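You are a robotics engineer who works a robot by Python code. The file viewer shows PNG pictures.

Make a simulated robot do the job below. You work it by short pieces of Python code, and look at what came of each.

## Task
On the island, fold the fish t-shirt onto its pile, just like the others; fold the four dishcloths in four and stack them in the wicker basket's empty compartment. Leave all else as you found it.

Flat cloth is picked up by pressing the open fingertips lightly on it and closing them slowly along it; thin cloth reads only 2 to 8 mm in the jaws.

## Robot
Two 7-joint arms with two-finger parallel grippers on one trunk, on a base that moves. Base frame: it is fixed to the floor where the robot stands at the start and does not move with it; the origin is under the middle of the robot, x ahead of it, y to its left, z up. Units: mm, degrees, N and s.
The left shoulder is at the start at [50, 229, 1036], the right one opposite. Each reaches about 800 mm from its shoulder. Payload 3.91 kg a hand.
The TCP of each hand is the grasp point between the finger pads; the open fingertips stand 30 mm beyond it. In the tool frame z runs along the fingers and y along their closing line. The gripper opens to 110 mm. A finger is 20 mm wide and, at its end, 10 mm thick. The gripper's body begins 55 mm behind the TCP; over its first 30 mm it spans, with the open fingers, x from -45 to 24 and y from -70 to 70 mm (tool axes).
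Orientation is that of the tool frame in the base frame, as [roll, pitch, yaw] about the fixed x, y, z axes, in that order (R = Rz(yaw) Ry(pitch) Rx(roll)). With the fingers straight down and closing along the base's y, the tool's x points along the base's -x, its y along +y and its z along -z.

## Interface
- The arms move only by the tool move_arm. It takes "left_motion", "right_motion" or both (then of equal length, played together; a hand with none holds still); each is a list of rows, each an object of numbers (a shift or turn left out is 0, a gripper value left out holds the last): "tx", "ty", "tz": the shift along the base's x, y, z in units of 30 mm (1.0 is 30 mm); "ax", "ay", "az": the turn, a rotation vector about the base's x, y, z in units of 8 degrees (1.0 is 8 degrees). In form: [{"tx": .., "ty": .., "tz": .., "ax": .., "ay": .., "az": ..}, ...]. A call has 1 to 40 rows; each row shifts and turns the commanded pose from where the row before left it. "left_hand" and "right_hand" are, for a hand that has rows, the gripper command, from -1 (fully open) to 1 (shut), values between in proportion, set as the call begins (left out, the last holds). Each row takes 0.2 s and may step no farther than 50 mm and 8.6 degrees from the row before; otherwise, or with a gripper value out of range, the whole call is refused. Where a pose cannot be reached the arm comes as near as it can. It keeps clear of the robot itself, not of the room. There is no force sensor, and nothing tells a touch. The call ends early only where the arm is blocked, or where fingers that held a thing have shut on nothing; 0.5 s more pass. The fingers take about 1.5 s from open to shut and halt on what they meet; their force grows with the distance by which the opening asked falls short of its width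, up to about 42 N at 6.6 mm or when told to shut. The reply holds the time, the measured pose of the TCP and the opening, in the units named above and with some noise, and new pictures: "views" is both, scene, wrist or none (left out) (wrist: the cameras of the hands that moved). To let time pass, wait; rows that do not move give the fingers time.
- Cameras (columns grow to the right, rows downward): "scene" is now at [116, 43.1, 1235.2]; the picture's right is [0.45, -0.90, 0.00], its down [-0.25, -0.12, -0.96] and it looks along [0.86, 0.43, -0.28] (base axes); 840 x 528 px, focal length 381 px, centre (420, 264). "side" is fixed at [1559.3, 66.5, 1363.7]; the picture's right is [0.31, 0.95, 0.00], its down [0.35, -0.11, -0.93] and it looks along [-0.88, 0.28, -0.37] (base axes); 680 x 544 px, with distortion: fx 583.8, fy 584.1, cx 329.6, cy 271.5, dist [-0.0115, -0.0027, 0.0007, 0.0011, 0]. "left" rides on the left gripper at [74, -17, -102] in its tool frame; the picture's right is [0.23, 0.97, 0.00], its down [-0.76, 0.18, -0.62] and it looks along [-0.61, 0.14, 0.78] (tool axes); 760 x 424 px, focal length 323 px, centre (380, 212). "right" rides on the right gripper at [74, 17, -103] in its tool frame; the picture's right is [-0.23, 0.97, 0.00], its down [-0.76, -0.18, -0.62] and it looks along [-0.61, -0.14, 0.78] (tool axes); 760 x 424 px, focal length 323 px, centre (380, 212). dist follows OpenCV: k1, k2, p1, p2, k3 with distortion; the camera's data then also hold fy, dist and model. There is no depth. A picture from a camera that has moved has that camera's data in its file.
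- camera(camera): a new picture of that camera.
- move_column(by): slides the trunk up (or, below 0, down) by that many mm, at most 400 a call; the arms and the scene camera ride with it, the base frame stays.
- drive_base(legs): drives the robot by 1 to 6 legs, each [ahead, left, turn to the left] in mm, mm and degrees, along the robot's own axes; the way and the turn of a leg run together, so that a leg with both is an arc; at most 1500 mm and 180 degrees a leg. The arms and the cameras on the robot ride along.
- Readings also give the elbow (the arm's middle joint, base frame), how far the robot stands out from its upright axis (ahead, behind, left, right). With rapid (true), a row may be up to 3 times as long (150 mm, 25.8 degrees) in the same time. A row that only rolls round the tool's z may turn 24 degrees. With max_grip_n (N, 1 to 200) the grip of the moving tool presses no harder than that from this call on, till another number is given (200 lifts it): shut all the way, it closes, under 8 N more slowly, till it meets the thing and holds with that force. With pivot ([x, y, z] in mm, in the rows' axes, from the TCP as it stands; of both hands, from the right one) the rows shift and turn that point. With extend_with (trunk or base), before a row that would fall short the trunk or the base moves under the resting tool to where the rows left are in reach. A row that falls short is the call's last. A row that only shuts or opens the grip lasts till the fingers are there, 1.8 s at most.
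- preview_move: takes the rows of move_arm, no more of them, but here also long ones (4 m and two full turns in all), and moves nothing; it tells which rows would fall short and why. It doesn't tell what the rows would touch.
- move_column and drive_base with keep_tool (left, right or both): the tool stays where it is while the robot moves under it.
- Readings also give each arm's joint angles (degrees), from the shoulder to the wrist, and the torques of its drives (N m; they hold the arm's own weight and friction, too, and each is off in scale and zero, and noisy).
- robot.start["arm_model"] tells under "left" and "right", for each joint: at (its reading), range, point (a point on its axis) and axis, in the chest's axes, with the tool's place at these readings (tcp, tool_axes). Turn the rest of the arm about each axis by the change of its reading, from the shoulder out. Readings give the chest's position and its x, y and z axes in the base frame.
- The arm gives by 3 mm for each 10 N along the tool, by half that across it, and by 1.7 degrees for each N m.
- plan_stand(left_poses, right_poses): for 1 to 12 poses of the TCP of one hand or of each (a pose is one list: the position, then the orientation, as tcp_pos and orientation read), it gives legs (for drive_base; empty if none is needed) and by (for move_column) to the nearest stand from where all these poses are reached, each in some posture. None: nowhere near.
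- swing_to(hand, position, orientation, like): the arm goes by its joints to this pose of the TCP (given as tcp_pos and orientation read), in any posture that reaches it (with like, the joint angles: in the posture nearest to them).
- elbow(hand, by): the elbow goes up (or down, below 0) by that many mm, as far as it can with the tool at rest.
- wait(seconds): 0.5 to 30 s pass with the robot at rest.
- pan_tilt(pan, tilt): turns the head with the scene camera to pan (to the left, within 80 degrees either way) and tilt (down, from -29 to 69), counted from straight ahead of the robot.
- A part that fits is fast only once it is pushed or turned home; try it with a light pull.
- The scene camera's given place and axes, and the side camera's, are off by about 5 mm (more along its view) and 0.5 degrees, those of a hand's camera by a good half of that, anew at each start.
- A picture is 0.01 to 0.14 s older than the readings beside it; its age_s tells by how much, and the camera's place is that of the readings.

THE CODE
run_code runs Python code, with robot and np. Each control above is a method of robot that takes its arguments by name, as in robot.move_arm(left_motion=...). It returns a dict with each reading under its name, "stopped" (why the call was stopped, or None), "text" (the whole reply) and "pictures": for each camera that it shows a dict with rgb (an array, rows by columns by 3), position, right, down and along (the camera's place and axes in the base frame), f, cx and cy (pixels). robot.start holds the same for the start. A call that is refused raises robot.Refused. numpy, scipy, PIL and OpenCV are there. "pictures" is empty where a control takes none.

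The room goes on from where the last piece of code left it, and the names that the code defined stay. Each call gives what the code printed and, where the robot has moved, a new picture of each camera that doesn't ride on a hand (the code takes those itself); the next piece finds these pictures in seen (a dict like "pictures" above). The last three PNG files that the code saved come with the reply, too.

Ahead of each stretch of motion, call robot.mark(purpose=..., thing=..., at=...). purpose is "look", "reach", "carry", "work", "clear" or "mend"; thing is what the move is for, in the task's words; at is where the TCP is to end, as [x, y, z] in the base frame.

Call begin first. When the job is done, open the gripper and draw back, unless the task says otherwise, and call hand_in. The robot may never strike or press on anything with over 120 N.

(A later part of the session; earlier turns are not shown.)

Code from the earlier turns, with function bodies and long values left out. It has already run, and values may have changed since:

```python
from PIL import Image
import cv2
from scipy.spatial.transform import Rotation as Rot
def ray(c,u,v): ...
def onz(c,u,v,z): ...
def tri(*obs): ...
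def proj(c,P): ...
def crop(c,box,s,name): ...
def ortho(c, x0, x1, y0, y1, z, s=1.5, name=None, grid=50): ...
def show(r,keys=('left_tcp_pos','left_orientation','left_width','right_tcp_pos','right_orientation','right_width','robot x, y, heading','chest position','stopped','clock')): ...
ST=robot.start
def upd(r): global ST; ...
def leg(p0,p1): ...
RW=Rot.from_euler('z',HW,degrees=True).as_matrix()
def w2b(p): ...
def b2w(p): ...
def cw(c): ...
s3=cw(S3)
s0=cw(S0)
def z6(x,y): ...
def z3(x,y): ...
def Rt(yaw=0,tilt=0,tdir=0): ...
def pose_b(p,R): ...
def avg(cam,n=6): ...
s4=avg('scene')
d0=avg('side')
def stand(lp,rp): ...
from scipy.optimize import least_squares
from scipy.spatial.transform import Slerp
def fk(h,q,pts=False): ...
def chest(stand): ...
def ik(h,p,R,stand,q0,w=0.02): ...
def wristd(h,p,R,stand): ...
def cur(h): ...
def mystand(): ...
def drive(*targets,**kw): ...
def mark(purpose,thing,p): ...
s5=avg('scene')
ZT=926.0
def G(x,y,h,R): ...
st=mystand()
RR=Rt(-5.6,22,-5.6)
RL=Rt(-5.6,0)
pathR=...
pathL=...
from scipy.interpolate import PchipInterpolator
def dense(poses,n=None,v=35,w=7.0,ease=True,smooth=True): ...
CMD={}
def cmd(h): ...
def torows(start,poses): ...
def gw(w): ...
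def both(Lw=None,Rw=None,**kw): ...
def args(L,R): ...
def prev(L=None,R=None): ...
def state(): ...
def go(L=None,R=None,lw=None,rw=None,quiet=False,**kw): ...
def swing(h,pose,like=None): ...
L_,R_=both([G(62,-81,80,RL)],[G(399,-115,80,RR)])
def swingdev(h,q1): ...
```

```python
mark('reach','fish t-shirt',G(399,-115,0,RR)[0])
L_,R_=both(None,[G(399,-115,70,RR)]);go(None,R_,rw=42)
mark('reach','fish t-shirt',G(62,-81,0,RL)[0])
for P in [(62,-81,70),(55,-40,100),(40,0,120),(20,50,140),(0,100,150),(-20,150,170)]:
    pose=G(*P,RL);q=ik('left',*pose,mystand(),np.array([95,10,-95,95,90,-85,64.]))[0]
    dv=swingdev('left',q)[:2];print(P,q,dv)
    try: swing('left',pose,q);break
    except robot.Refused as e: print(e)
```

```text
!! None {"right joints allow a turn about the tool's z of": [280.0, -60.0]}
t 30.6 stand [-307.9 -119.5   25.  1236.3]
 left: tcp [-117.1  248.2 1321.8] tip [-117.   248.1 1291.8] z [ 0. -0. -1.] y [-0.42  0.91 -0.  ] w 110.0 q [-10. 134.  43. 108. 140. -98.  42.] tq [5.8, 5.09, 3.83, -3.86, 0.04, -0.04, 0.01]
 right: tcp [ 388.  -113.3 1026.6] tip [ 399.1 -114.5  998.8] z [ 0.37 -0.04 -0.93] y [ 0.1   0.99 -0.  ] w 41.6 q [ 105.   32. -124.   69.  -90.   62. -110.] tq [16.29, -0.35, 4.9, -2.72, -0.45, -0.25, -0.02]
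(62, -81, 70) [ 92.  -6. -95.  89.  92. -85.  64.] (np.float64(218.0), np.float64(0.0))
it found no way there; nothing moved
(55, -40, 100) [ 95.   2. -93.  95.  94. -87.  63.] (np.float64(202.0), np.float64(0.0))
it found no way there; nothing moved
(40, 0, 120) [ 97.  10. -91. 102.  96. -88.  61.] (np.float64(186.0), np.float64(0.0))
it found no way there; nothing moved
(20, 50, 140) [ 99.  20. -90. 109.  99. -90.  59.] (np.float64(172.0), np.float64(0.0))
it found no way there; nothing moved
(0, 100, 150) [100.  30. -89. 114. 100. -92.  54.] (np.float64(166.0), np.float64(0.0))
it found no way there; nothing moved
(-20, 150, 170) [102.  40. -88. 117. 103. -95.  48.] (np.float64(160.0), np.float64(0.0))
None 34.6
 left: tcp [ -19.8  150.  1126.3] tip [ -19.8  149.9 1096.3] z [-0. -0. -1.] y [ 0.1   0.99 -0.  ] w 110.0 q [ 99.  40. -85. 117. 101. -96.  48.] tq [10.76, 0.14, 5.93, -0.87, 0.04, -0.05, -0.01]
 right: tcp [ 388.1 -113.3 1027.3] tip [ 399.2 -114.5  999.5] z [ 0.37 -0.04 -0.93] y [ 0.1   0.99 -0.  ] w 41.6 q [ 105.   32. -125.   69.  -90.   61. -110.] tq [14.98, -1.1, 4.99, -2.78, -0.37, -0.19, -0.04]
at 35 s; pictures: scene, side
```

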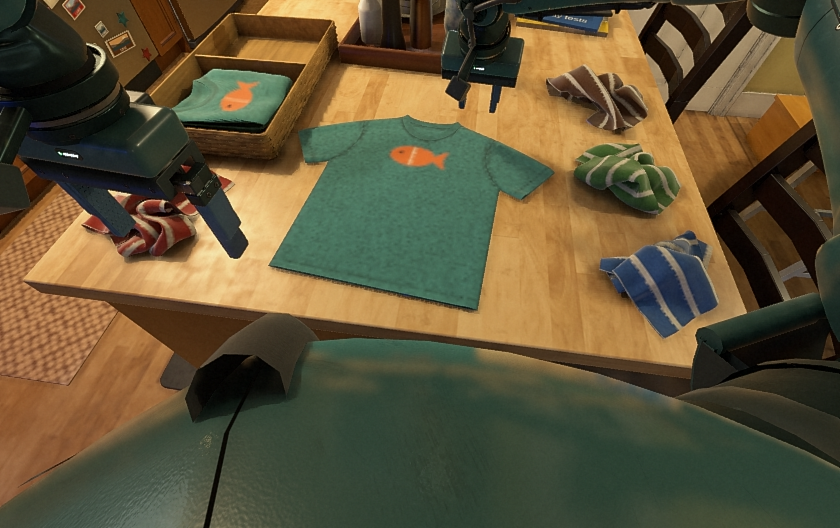

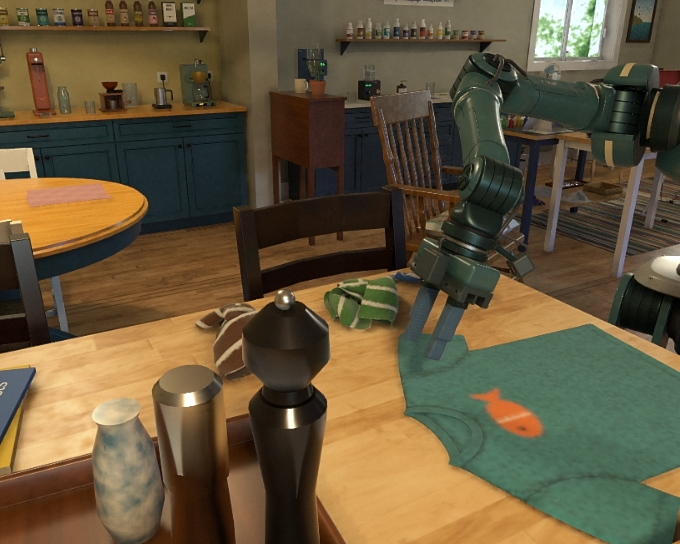

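```python
hl0=avg('left',3)
mark('reach','fish t-shirt',G(62,-81,0,RL)[0])
L_,R_=both([G(62,-81,60,RL)],None);prev(L_);go(L_,None,lw=42)
hl=avg('left',4);hr=avg('right',4);s6=avg('scene',4);d1=avg('side',4)
Image.fromarray(np.vstack([np.hstack([hl0['rgb'],hl['rgb']]),np.hstack([hr['rgb'],hr['rgb']*0])])).save('a.png')
a=ortho(hl,-20,200,-200,60,929,3,None,20);b=ortho(hr,280,500,-240,20,929,3,None,20)
Image.fromarray(np.hstack([a,b])).save('b.png')
```

```text
PREVIEW every row is in reach
!! None {"left joints allow a turn about the tool's z of": [230.0, -100.0]}
t 36.9 stand [-307.9 -119.6   25.  1235.8]
 left: tcp [  61.6  -80.9 1015.3] tip [ 61.6 -80.9 985.3] z [-0. -0. -1.] y [ 0.1  1.  -0. ] w 42.2 q [ 89.  -6. -95.  89.  89. -86.  64.] tq [11.48, 0.21, 6.42, 0.54, -0.03, 0.05, 0.02]
 right: tcp [ 388.  -113.2 1027.3] tip [ 399.2 -114.4  999.5] z [ 0.37 -0.04 -0.93] y [ 0.1   0.99 -0.  ] w 41.6 q [ 105.   32. -125.   69.  -90.   62. -110.] tq [14.82, -0.12, 5.0, -2.83, -0.37, -0.18, -0.06]
at 37 s; pictures: scene, side, a.png, b.png
```

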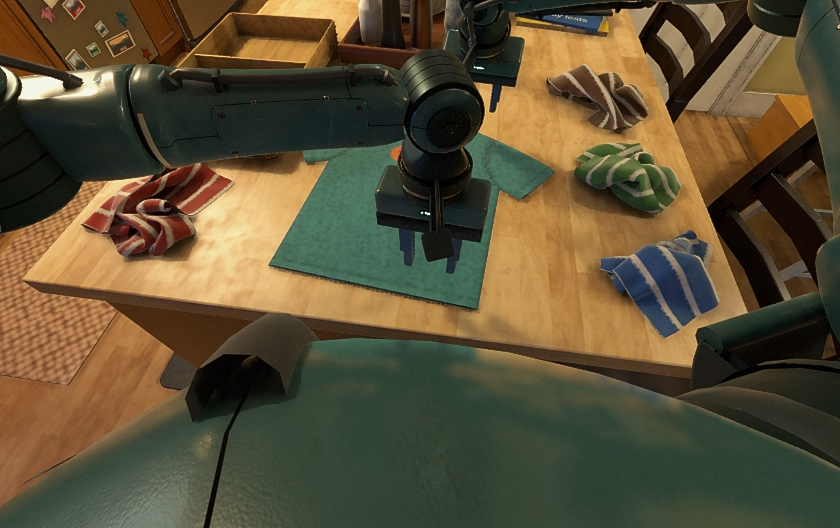

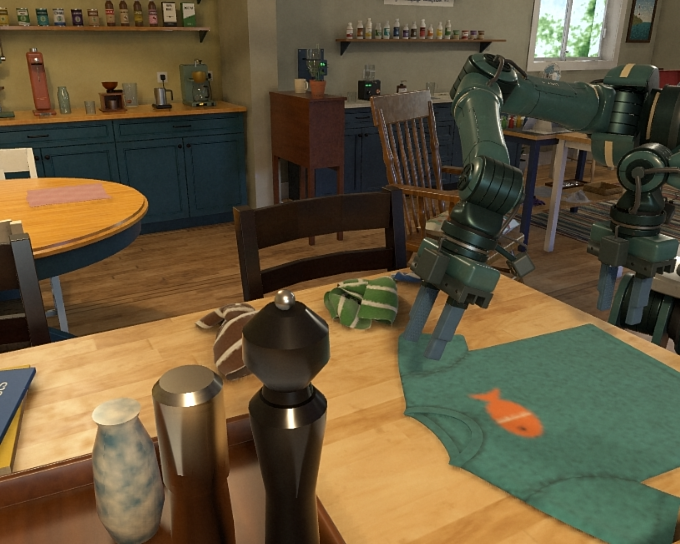

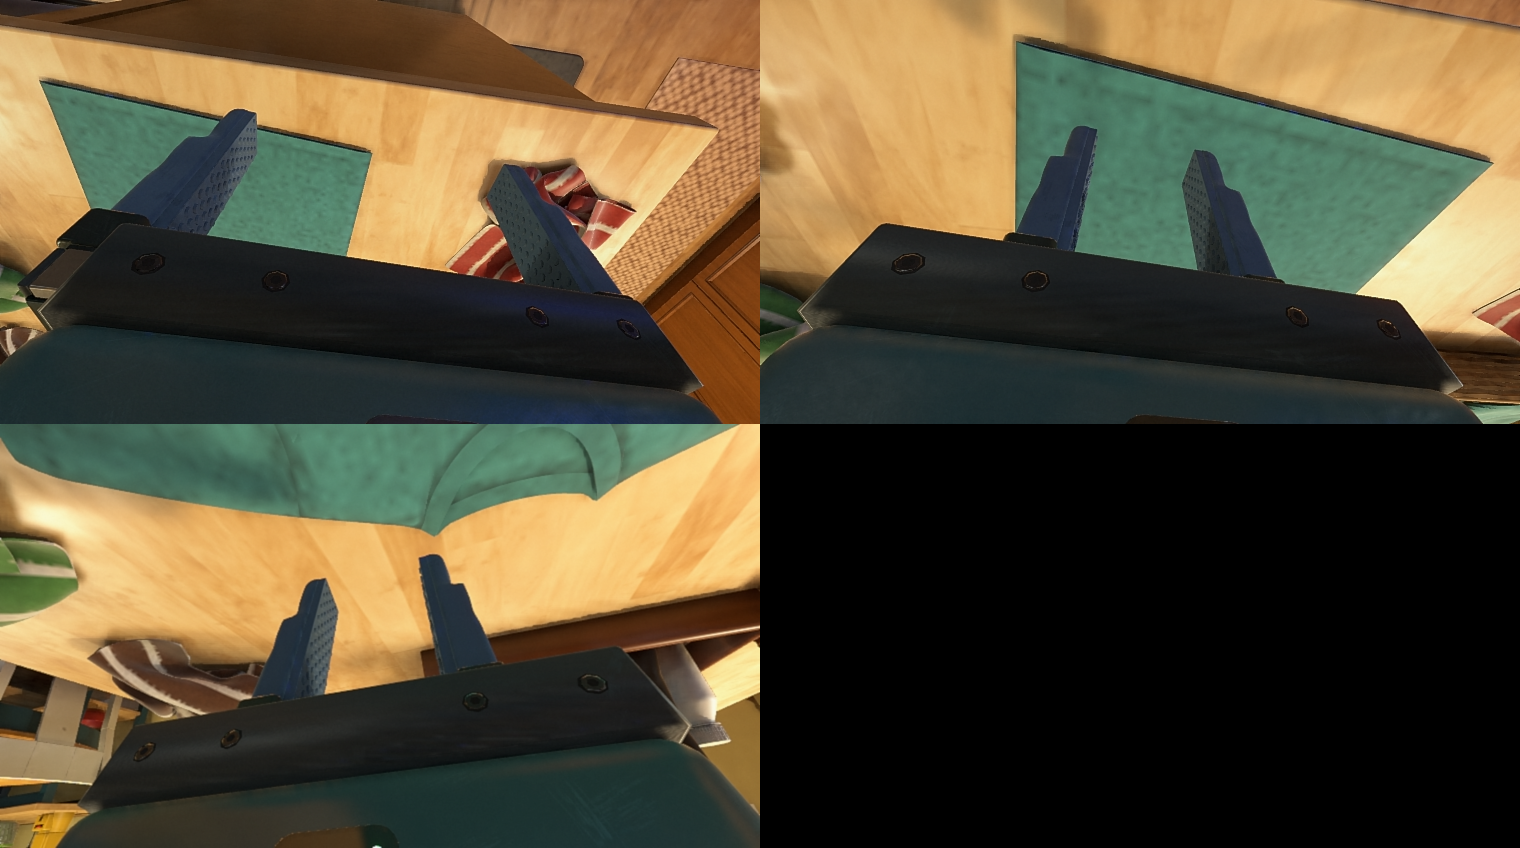

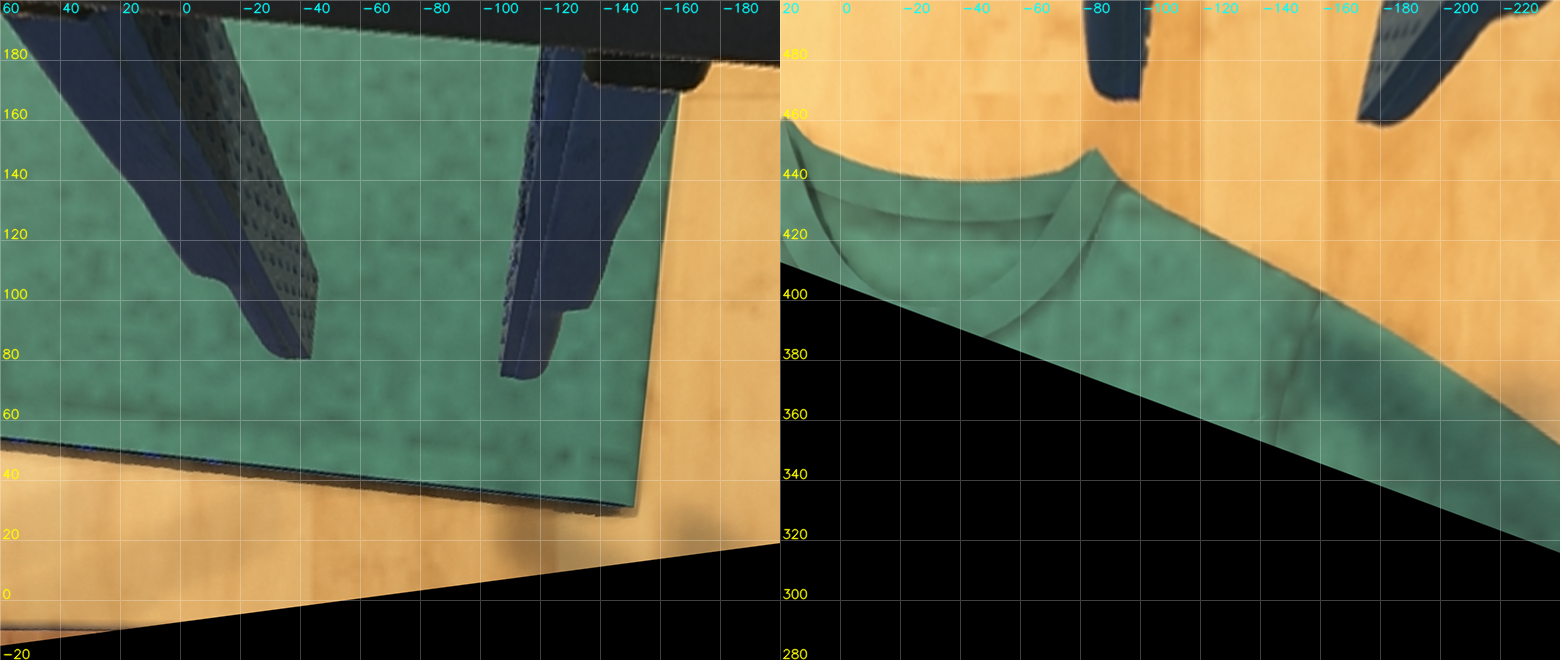

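```python
def px(c,X,Y,z): return tuple(proj(c,[X,Y,z])[0][0])
def toolcam(c,h):  # tool pose of a hand-camera picture is recovered from the mount
    return None
obs=[]
def add(c,kind,name,uv,s=0.7): obs.append((c,kind,name,np.array(uv,float),s))
for n,(X,Y) in dict(HL=(72.4,161.8),HR=(41.8,-138.2),CL=(458.8,22.9),CR=(449.4,-77.6),eye=(344.7,15.9)).items(): add(s4,'scene',n,px(s4,X,Y,928))
for n,(X,Y) in dict(HR=(30,-147.6),CL=(457.6,14.7),CR=(447.6,-85.9),eye=(338.8,6.5)).items(): add(d0,'side',n,px(d0,X,Y,928))
for n,(X,Y) in dict(HL=(70.6,161.7),HR=(40.6,-137.8),CL=(456.1,22.2),CR=(445.6,-77.8),eye=(342.2,16.1)).items(): add(s5,'scene',n,px(s5,X,Y,929))
add(hl,'left','HR',px(hl,31.3,-151.3,929),1.5);add(hl,'left','HL',(732,162),1.5)
add(hl0,'left','HR',(40,80),1.5);add(hl0,'left','HL',(371,152),1.5);add(hl0,'left','IL',(718,128),1.5)
add(hr,'right','CR',px(hr,450.7,-85.7,929),2);add(hr,'right','CL',px(hr,460.7,18.3,929),2)
add(s4,'scene','IL',(34,346),1);add(s5,'scene','IL',(23,281),1);add(s3,'scene','IL',(300,42),1)
add(s4,'scene','IR',(749,328),1);add(s3,'scene','IR',(429,211),1);add(s0,'scene','IR',(198,325),1)
add(s0,'scene','HR',(316,270.5),1);add(s0,'scene','CL',(476,267.5),1);add(s0,'scene','CR',(467,277),1)
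for n,uv in dict(HL=z3(305,443),HR=z3(468,718),CL=z3(1126,409),CR=z3(1223,490),eye=z3(935,453)).items(): add(s3,'scene',n,(uv[0]-.5,uv[1]-.5),1)
for h,c in(('left',hl),('right',hr)):
    p,R=cur(h);w=ST[h+'_width']/2
    print(h,[proj(c,p+R@np.array([10,s*w,30]))[0].round(1) for s in(-1,1)])
# overlay predicted fingertip corners on the scene and side pictures
def overlay(c,box,s,pts):
    im=np.array(Image.fromarray(c['rgb']).crop(box).resize((int((box[2]-box[0])*s),int((box[3]-box[1])*s)),Image.LANCZOS))
    for P in pts:
        u,v=proj(c,P)[0][0];cv2.circle(im,(int((u+.5-box[0])*s),int((v+.5-box[1])*s)),3,(255,0,0),-1)
    return im
def tips(h):
    p,R=cur(h);w=ST[h+'_width']/2
    return [p+R@np.array([a,s*(w+b),30]) for a in(-10,10) for s in(-1,1) for b in(0,10)]
T=tips('left')+tips('right')
Image.fromarray(np.vstack([np.hstack([overlay(s6,(440,70,530,130),8,T),overlay(s6,(385,225,475,285),8,T)]),np.hstack([overlay(d1,(380,310,470,370),8,T),overlay(d1,(580,280,670,340),8,T)])])).save('a.png')
```

```text
left [array([[339.5, 131.6]]), array([[431.3, 151.3]])]
right [array([[330. , 149.6]]), array([[420.3, 130.1]])]
at 37 s; pictures: a.png
```

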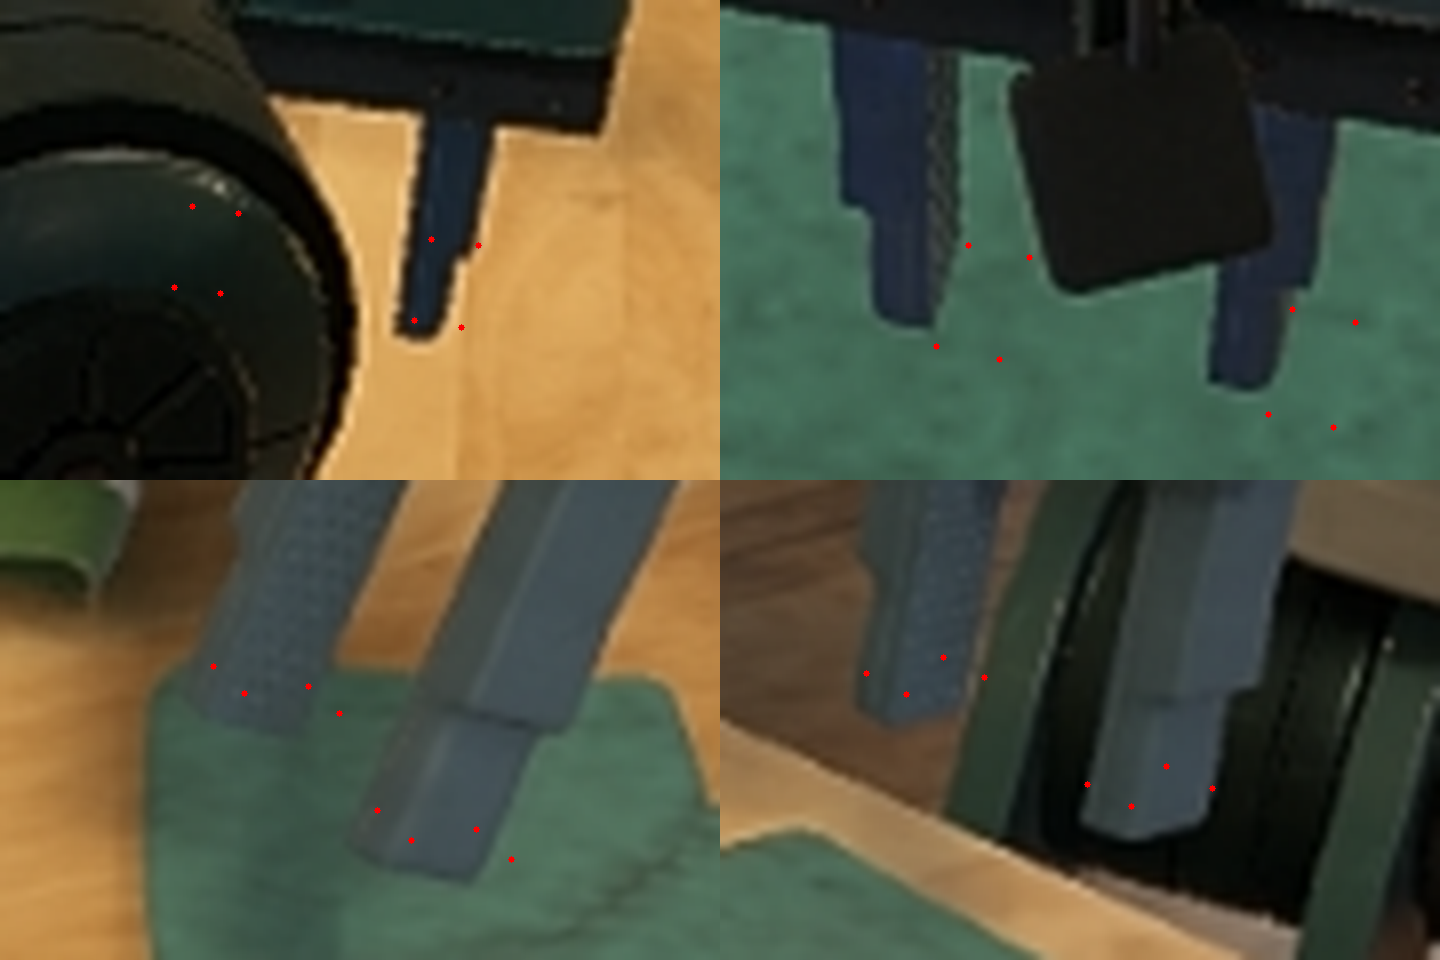

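```python
pl,Rl_=cur('left');pr,Rr_=cur('right')
FT={'fl':pl+Rl_@np.array([10,0,30]),'fr':pr+Rr_@np.array([10,0,30])}
fob=[(s6,'scene','fl',proj(s6,FT['fl'])[0][0]+(-7.5,-3.2)),(s6,'scene','fr',proj(s6,FT['fr'])[0][0]+(-2.3,2)),
     (d1,'side','fl',proj(d1,FT['fl'])[0][0]+(-1.3,3.8)),(d1,'side','fr',proj(d1,FT['fr'])[0][0]+(-3.3,4)),
     (hl,'left','fl',proj(hl,FT['fl'])[0][0]+(0.6,-2)),(hr,'right','fr',proj(hr,FT['fr'])[0][0]+(-3,4))]
kinds=['scene','side','left','right'];names=['HL','HR','CL','CR','eye','IL','IR']
P0=dict(HL=(70,160,929),HR=(40,-140,929),CL=(458,20,929),CR=(448,-80,929),eye=(342,14,929),IL=(0,494,925),IR=(0,-494,925))
def corr(c,e):
    c=dict(c);B=np.stack([c['right'],c['down'],c['along']],1)
    c['position']=c['position']+B@e[:3];B=B@Rot.from_rotvec(e[3:],degrees=True).as_matrix()
    c['right'],c['down'],c['along']=B.T;return c
def res(x):
    E={k:x[6*i:6*i+6] for i,k in enumerate(kinds)};Pp={n:np.array(P0[n])+x[24+3*i:27+3*i] for i,n in enumerate(names)}
    te={'left':x[45:48],'right':x[48:51]};out=[]
    def C(c,k):
        c=corr(c,E[k])
        if k in te: c['position']=c['position']+te[k]
        return c
    for c,k,n,uv,s in obs: out+=list((proj(C(c,k),Pp[n])[0][0]-uv)/s)
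    for c,k,n,uv in fob: out+=list((proj(C(c,k),FT[n]+te['left' if n=='fl' else 'right'])[0][0]-uv)/1.0)
    for k in kinds:
        a=1 if k in('scene','side') else .6
        out+=list(E[k][:3]/(np.array([4,4,7])*a))+list(E[k][3:]/(.45*a))
    out+=list(te['left']/2.2)+list(te['right']/2.2)
    out+=[(Pp['IL'][2]-Pp['IR'][2])/.5]+[(Pp[n][2]-Pp['IL'][2]-4)/2 for n in names[:5]]
    return np.array(out)
s=least_squares(res,np.zeros(51));x=s.x
print('rms',np.sqrt(np.mean(s.fun**2)),np.abs(s.fun).max())
ERR={k:x[6*i:6*i+6] for i,k in enumerate(kinds)};print({k:v.round(2) for k,v in ERR.items()});print('tool err',x[45:51].round(1))
for i,n in enumerate(names): print(n,(np.array(P0[n])+x[24+3*i:27+3*i]).round(1))
```

```text
rms 0.6219137934896594 2.872239735573394
{'scene': array([ 3.94,  0.23, -3.74,  0.14, -0.01,  0.11]), 'side': array([ 4.3 , -1.42,  0.29,  0.1 , -0.05, -0.02]), 'left': array([ 0.29,  0.93,  1.51,  0.05, -0.05, -0.07]), 'right': array([ 1.22, -1.3 , -1.53,  0.02,  0.06,  0.08])}
tool err [ 5.1  6.3  1.   1.4  0.4 -1.1]
HL [ 69.3 157.1 933.5]
HR [  36.9 -141.4  935.7]
CL [455.7  17.8 933. ]
CR [445.6 -82.5 933. ]
eye [339.9  11.2 934.6]
IL [-3.000e-01  4.901e+02  9.295e+02]
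IR [   1.  -496.4  929.5]
at 37 s; pictures: none, as the robot has not moved
```

```python
_avg=avg
def avg(cam,n=4): return corr(_avg(cam,n),ERR[cam])
ZT=929.0
def jac(h,q):
    c,C=chest(mystand());f=lambda q:(lambda a:C@(a[0]+30*a[1][:,2]))(fk(h,q))
    q=np.array(q,float);return np.stack([(f(q+np.eye(7)[i]*.5)-f(q-np.eye(7)[i]*.5))/np.radians(1)/1000 for i in range(7)],1)
def tq(h,n=5):
    return np.mean([robot.camera(camera=h).get(h+'_joint torques',ST[h+'_joint torques']) for _ in range(1)],0)
def force(h,t0):
    J=jac(h,ST[h+'_joint angles']);w=np.array([1/.5,1/.5,1/.25,1/.25,1/.06,1/.06,1/.04])
    d=np.array(ST[h+'_joint torques'])-t0
    return -np.linalg.lstsq(J.T*w[:,None],d*w,rcond=None)[0]
print(robot.camera(camera='left').keys())
mark('reach','fish t-shirt',G(403,-122,0,RR)[0])
L_,R_=both([G(53,-94,25,RL),G(53,-94,10,RL)],[G(403,-122,25,RR),G(403,-122,10,RR)],v=20);go(L_,R_)
T0={h:np.array(ST[h+'_joint torques']) for h in('left','right')}
go([G(53,-94,3,RL)],[G(403,-122,3,RR)])
for h in T0: print(h,force(h,T0[h]).round(1))
```

```text
dict_keys(['stopped', 'text', 'taken', 'pictures'])
!! None {"left joints allow a turn about the tool's z of": [230.0, -120.0], "right joints allow a turn about the tool's z of": [280.0, -60.0]}
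t 38.6 stand [-307.9 -119.7   25.  1236.6]
 left: tcp [ 53.2 -94.4 968.5] tip [ 53.2 -94.2 938.5] z [-0.    0.01 -1.  ] y [0.09 1.   0.01] w 42.2 q [  85.   -8. -100.   88.   86.  -81.   67.] tq [11.76, -0.61, 5.96, 0.4, 0.12, -0.11, 0.04]
 right: tcp [ 392.2 -121.8  970.9] tip [ 403.4 -122.7  943.1] z [ 0.37 -0.03 -0.93] y [0.1  1.   0.01] w 41.6 q [  97.   32. -122.   67.  -94.   57. -110.] tq [15.63, -0.12, 4.63, -2.25, -0.39, -0.23, 0.01]
!! None {"left joints allow a turn about the tool's z of": [230.0, -120.0], "right joints allow a turn about the tool's z of": [280.0, -60.0]}
t 39.1 stand [-309.1 -119.6   25.  1236.9]
 left: tcp [ 53.1 -94.2 965.3] tip [ 53.2 -94.4 935.3] z [ 0.   -0.01 -1.  ] y [ 0.1   0.99 -0.01] w 42.2 q [  85.   -8. -100.   88.   85.  -80.   66.] tq [9.22, -0.98, 4.35, 0.38, 0.06, 0.12, -0.06]
 right: tcp [ 391.8 -120.1  966.7] tip [ 403.1 -121.3  938.9] z [ 0.38 -0.04 -0.93] y [ 0.1  1.  -0. ] w 41.6 q [  97.   32. -122.   66.  -95.   57. -109.] tq [12.58, -1.49, 4.08, -1.48, -0.03, -0.28, 0.01]
left [-0.5  1.1  6.6]
right [ 0.2 -1.   4.4]
at 39 s; pictures: scene, side
```

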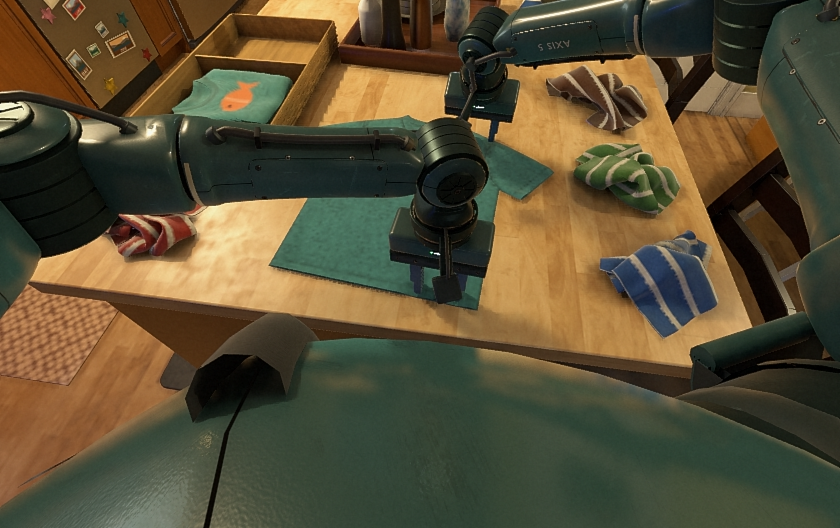

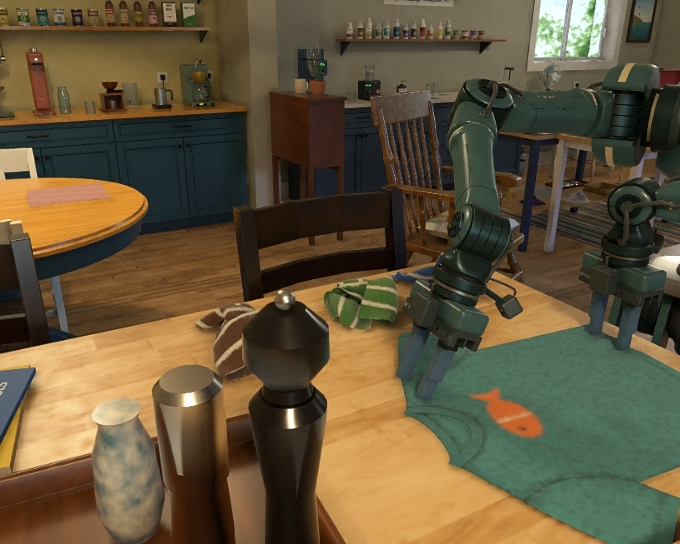

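```python
_go=go
def go(L=None,R=None,lw=None,rw=None,quiet=False,**kw):
    if lw is not None and not L: L=[cur('left')]
    if rw is not None and not R: R=[cur('right')]
    a=args(L,R)
    if lw is not None: a['left_hand']=gw(lw)
    if rw is not None: a['right_hand']=gw(rw)
    r=upd(robot.move_arm(**a,**kw))
    extra={k:v for k,v in r.items() if k not in robot.start and 'allow a turn' not in k}
    if r['stopped'] or extra: print('!!',r['stopped'],extra)
    if not quiet:
        print('t',r['clock'],'stand',np.array(mystand()));state()
    return r
def hands(name='a.png',which=('left','right')):
    cs=[avg(h,3) for h in which]
    Image.fromarray(np.hstack([np.rot90(c['rgb'],2) for c in cs])).save(name);return cs
mark('work','fish t-shirt',cur('right')[0])
go(lw=0,rw=0,max_grip_n=25)
for h in T0: print(h,force(h,T0[h]).round(1))
hl,hr=hands()
```

```text
t 41.5 stand [-309.1 -119.5   25.  1236.6]
 left: tcp [ 53.3 -94.2 965.3] tip [ 53.4 -94.3 935.3] z [ 0.01 -0.   -1.  ] y [ 0.1   0.99 -0.  ] w 4.0 q [  85.   -8. -100.   88.   85.  -80.   66.] tq [9.73, -0.53, 4.28, 0.83, 0.06, 0.29, 0.07]
 right: tcp [ 391.4 -118.9  966.8] tip [ 402.7 -119.9  939. ] z [ 0.38 -0.03 -0.93] y [0.09 1.   0.  ] w 3.6 q [  97.   32. -122.   67.  -95.   57. -109.] tq [12.31, -0.12, 3.51, -1.72, -0.14, 0.03, -0.06]
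left [-0.7  1.7  6.8]
right [0.1 0.5 4.6]
at 41 s; pictures: scene, side, a.png
```

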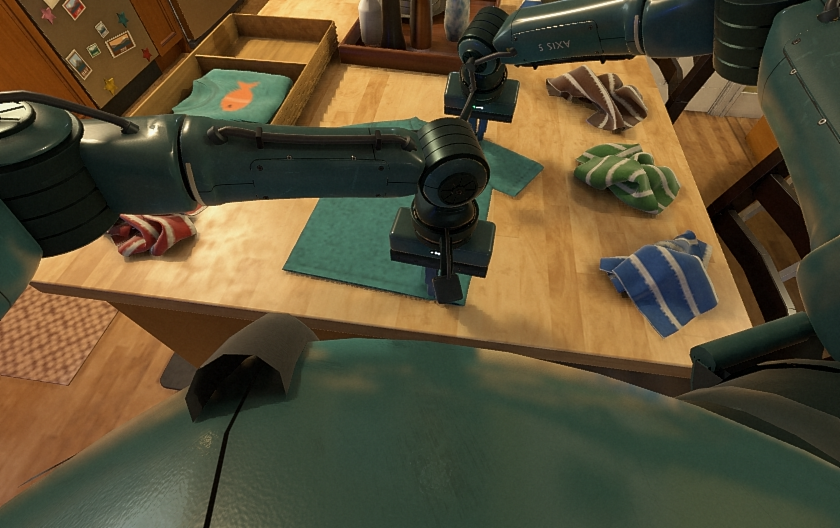

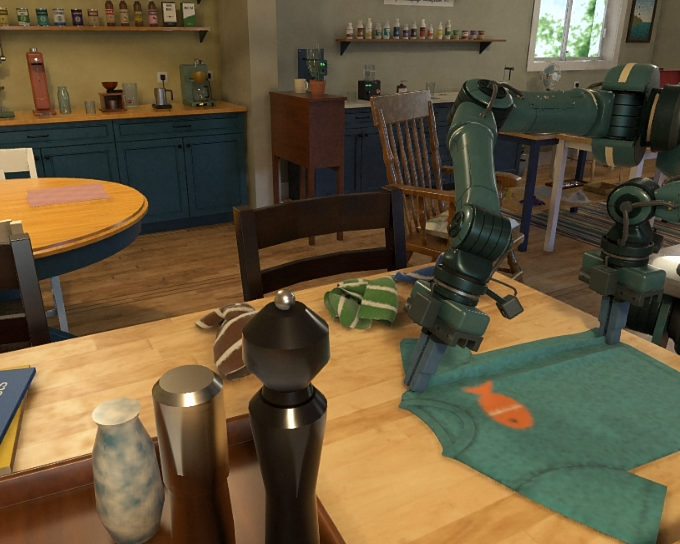

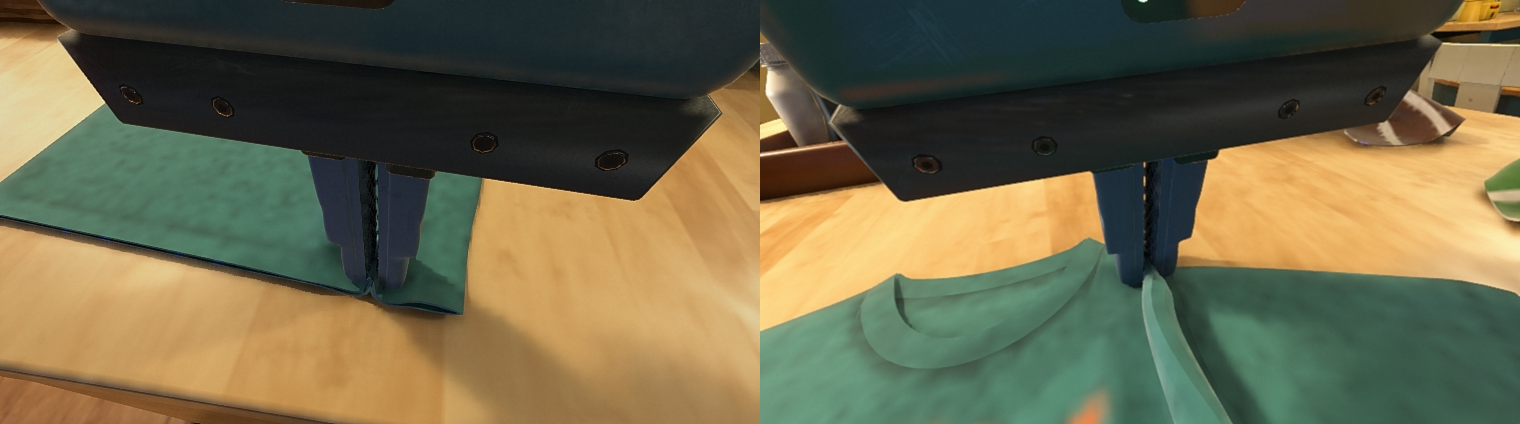

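```python
CMD={'left':G(53,-94,3,RL),'right':G(403,-122,3,RR)}
def both(Lw=None,Rw=None,**kw):
    n=kw.pop('n',None)
    if n is None: n=max([len(dense([cmd(h)]+w,**kw)) for h,w in(('left',Lw),('right',Rw)) if w])
    return [dense([cmd(h)]+w,n=n,**kw) if w else None for h,w in(('left',Lw),('right',Rw))]
def args(L,R):
    kw={};n=max(len(x) for x in(L,R) if x)
    for h,x in(('left',L),('right',R)):
        if x: kw[h+'_motion']=torows(cmd(h),list(x)+[x[-1]]*(n-len(x)))
    return kw
def go(L=None,R=None,lw=None,rw=None,quiet=False,contact=False,**kw):
    if lw is not None and not L: L=[cmd('left')]
    if rw is not None and not R: R=[cmd('right')]
    a=args(L,R)
    if lw is not None: a['left_hand']=gw(lw)
    if rw is not None: a['right_hand']=gw(rw)
    r=upd(robot.move_arm(**a,**kw))
    extra={k:v for k,v in r.items() if k not in robot.start and 'allow a turn' not in k}
    bad=bool(r['stopped'] or extra)
    if bad: print('!!',r['stopped'],extra)
    for h,x in(('left',L),('right',R)):
        if x:
            e=cur(h)[0]-x[-1][0]
            if np.linalg.norm(e)>2 and not quiet: print('  ',h,'off by',e.round(1))
            CMD[h]=None if bad else (np.array(x[-1][0]),x[-1][1])
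    if not quiet:
        print('t',r['clock'],'stand',np.array(mystand()));state()
    return r
_drive=drive
def drive(*t,**kw):
    r=_drive(*t,**kw);CMD.clear();return r
crop(hl,(300,80,480,190),6,'b.png')
mark('work','fish t-shirt',G(380,-135,110,RR)[0])
L_,R_=both([G(50,-97,30,RL),G(32,-115,110,RL)],[G(401,-124,30,RR),G(383,-135,110,RR)],v=22)
go(L_,R_);hl,hr=hands()
```

```text
t 43.3 stand [-308.  -119.6   25.  1236. ]
 left: tcp [  31.2 -114.6 1070.3] tip [  31.3 -114.5 1040.3] z [ 0.  0. -1.] y [0.1  0.99 0.  ] w 4.0 q [ 95.  -9. -90.  92.  95. -89.  71.] tq [10.61, 0.15, 6.33, -0.25, 0.06, -0.03, 0.02]
 right: tcp [ 370.9 -133.6 1070.7] tip [ 382.1 -134.8 1042.9] z [ 0.37 -0.04 -0.93] y [ 0.1   1.   -0.01] w 3.6 q [ 110.   38. -121.   78.  -92.   68. -110.] tq [15.33, -1.94, 5.46, -2.72, -0.38, -0.23, -0.07]
at 43 s; pictures: scene, side, b.png, a.png
```

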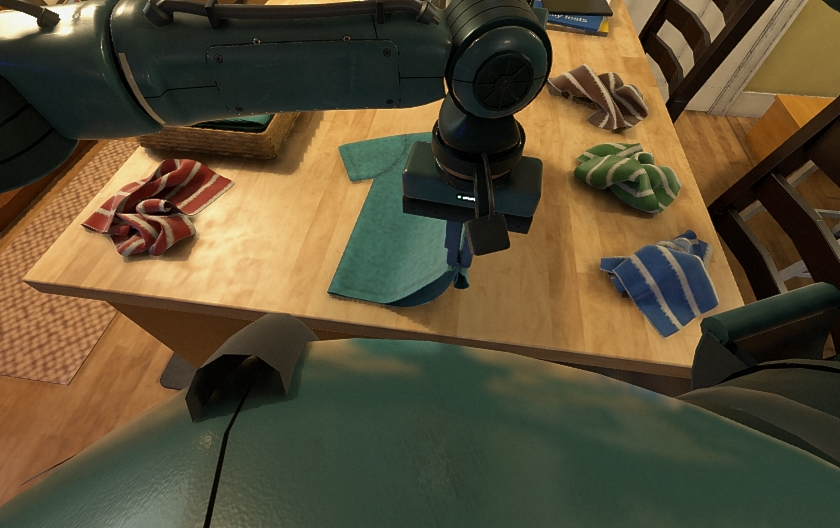

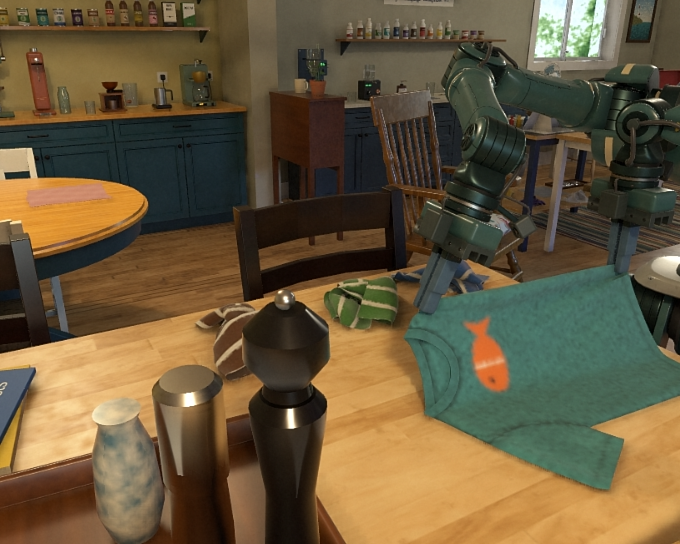

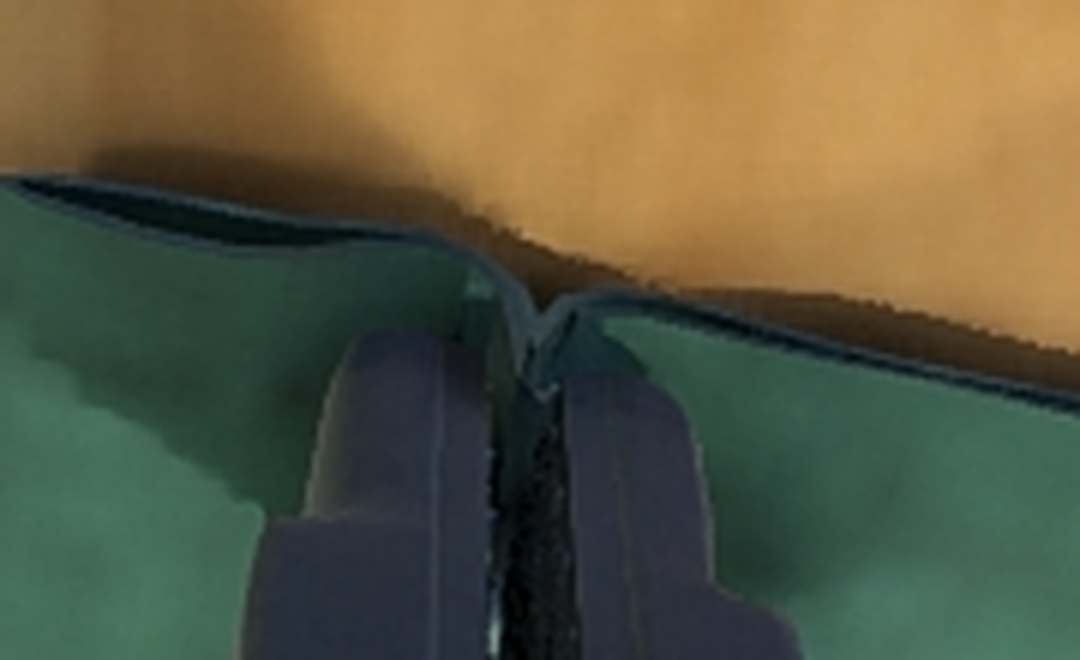

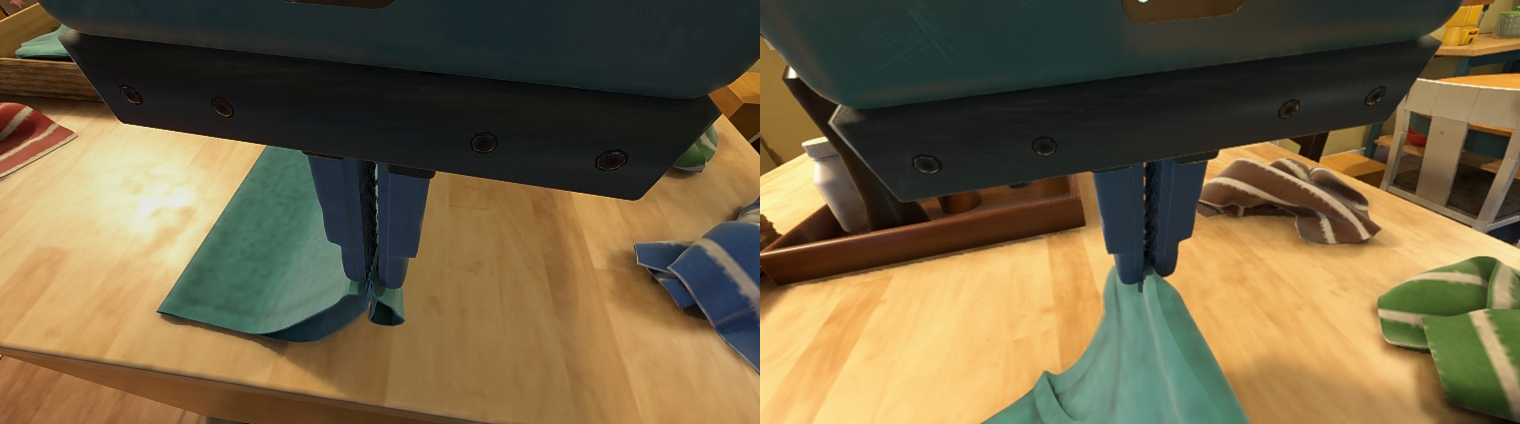

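```python
RR2=Rt(0,25);RL2=Rt(0,12,-90)
mark('work','fish t-shirt',G(340,-190,325,RR2)[0])
L_,R_=both([G(5,-160,230,Rt(-2,8,-90)),G(-12,-190,325,RL2)],[G(356,-170,228,Rt(-2,24)),G(340,-190,322,RR2)],v=24)
prev(L_,R_);go(L_,R_);hl,hr=hands()
```

```text
PREVIEW every row is in reach
t 46.1 stand [-307.8 -119.7   25.  1235.2]
 left: tcp [ -11.3 -183.3 1283.9] tip [ -11.2 -189.6 1254.6] z [ 0.   -0.21 -0.98] y [ 0.    0.98 -0.21] w 4.0 q [116. -15. -68.  81. 116. -95.  79.] tq [9.44, 3.51, 6.08, -1.92, 0.25, 0.11, 0.01]
 right: tcp [ 326.7 -189.6 1282.3] tip [ 339.5 -189.6 1255.2] z [ 0.43 -0.   -0.9 ] y [-0.  1. -0.] w 3.6 q [ 133.   47. -114.   84.  -84.   88. -124.] tq [12.16, -4.58, 5.82, -3.32, -0.47, -0.23, -0.07]
at 46 s; pictures: scene, side, a.png
```

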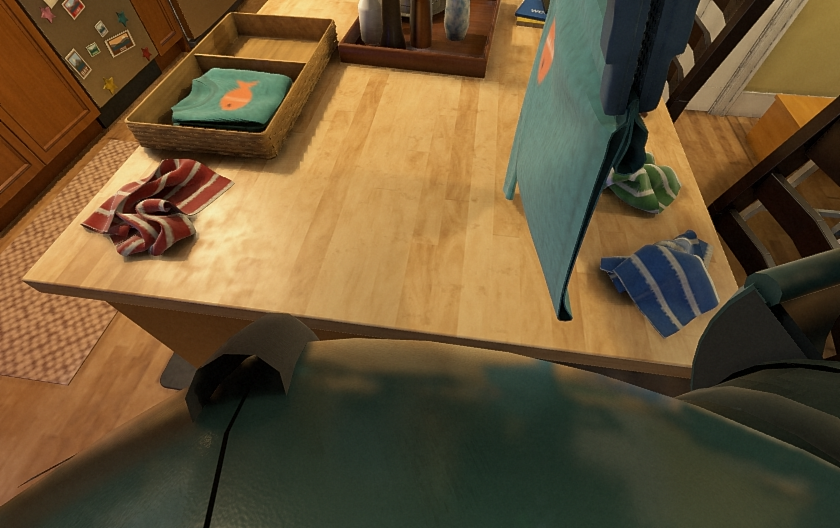

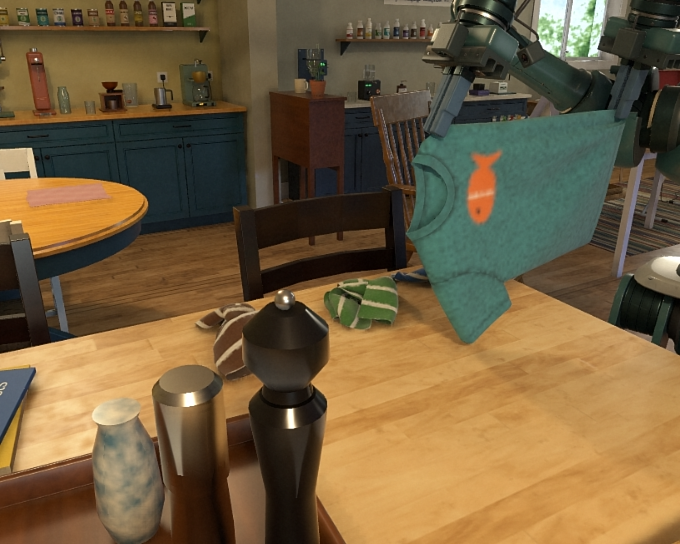

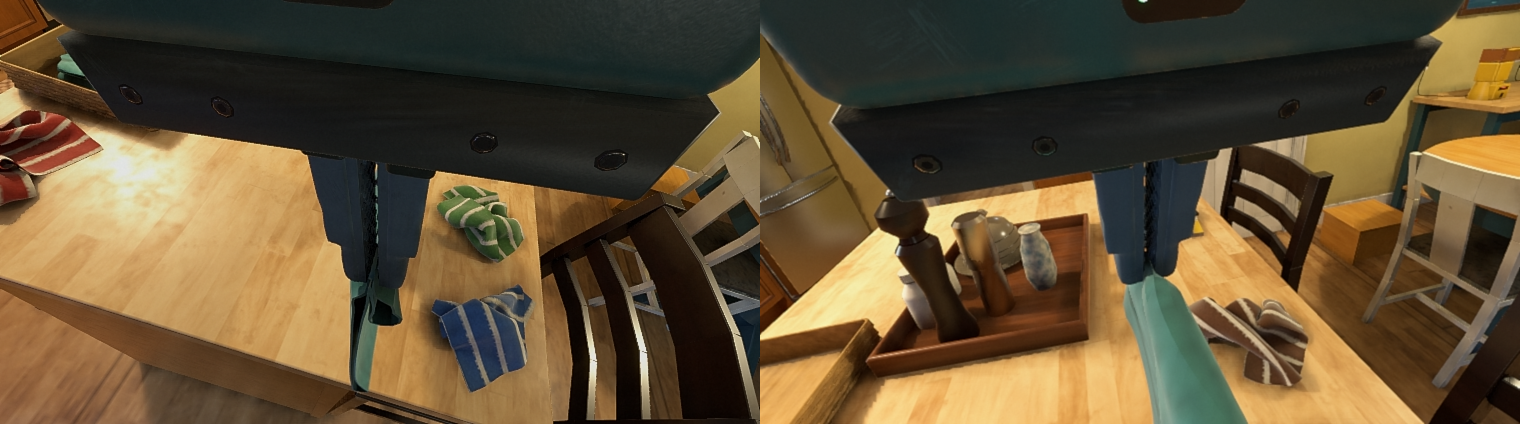

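```python
s7=avg('scene');d2=avg('side')
print(tri((s7,508,197),(d2,466,343)),tri((s7,566,319),(d2,597,229)))
RR3=Rt(0,27);RL3=Rt(0)
mark('work','fish t-shirt',G(340,140,14,RR3)[0])
L_,R_=both([G(-12,-160,300,RL2),G(-12,-10,150,Rt(0,5,-90)),G(-12,100,52,RL3)],[G(340,-160,297,RR2),G(340,-10,147,RR3),G(340,100,49,RR3)],v=20)
prev(L_,R_);go(L_,R_);hl,hr=hands()
```

```text
(array([ 256. , -183.5,  932. ]), [3.6, 3.6]) (array([ -35.2, -209.6, 1066.8]), [0.1, 0.1])
PREVIEW every row is in reach
t 52.0 stand [-308.  -120.    25.  1235.9]
 left: tcp [ -11.9  100.8 1010.8] tip [-11.8 100.7 980.8] z [ 0. -0. -1.] y [ 0.01  1.   -0.  ] w 4.0 q [ 90.  31. -96. 118.  86. -84.  62.] tq [10.63, 0.16, 5.53, 0.42, 0.13, -0.07, -0.01]
 right: tcp [ 325.8  100.  1009.1] tip [339.4 100.  982.4] z [ 0.46 -0.   -0.89] y [-0.  1. -0.] w 3.6 q [  94.    0. -117.   46.  -95.   66. -104.] tq [17.21, 0.73, 3.35, -2.98, -0.64, -0.3, 0.0]
at 52 s; pictures: scene, side, a.png
```

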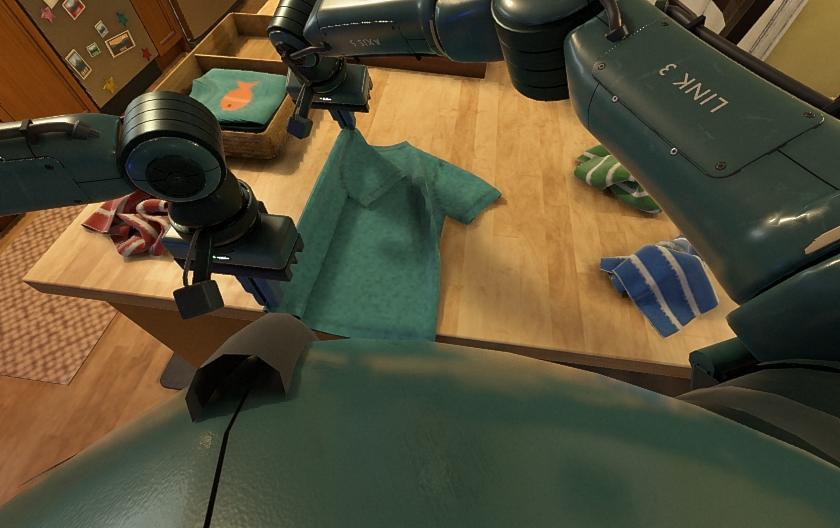

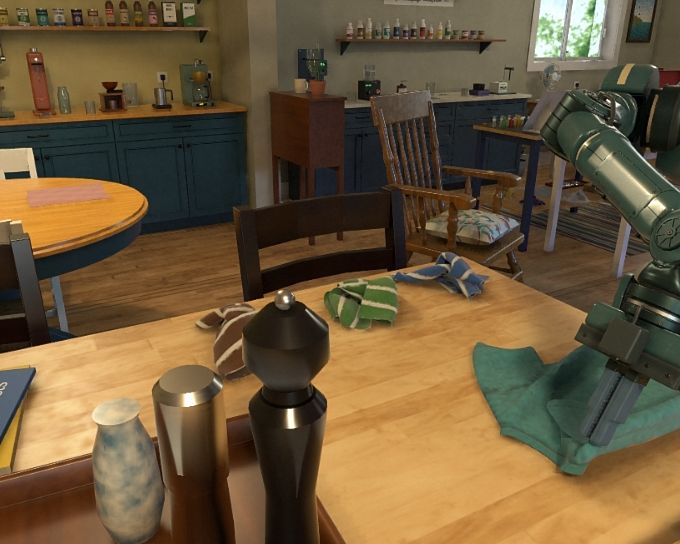

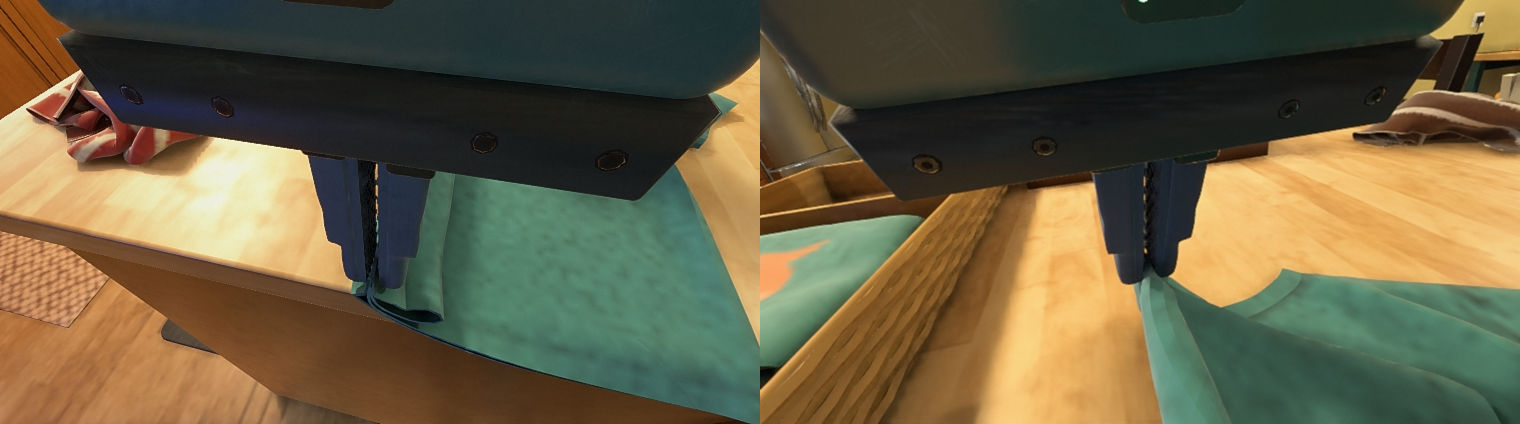

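```python
s7=avg('scene');d2=avg('side')
ortho(s7,-80,420,-250,200,934,2,'a.png',50);crop(d2,(450,310,680,490),5,'b.png')
```

```text
at 52 s; pictures: a.png, b.png
```

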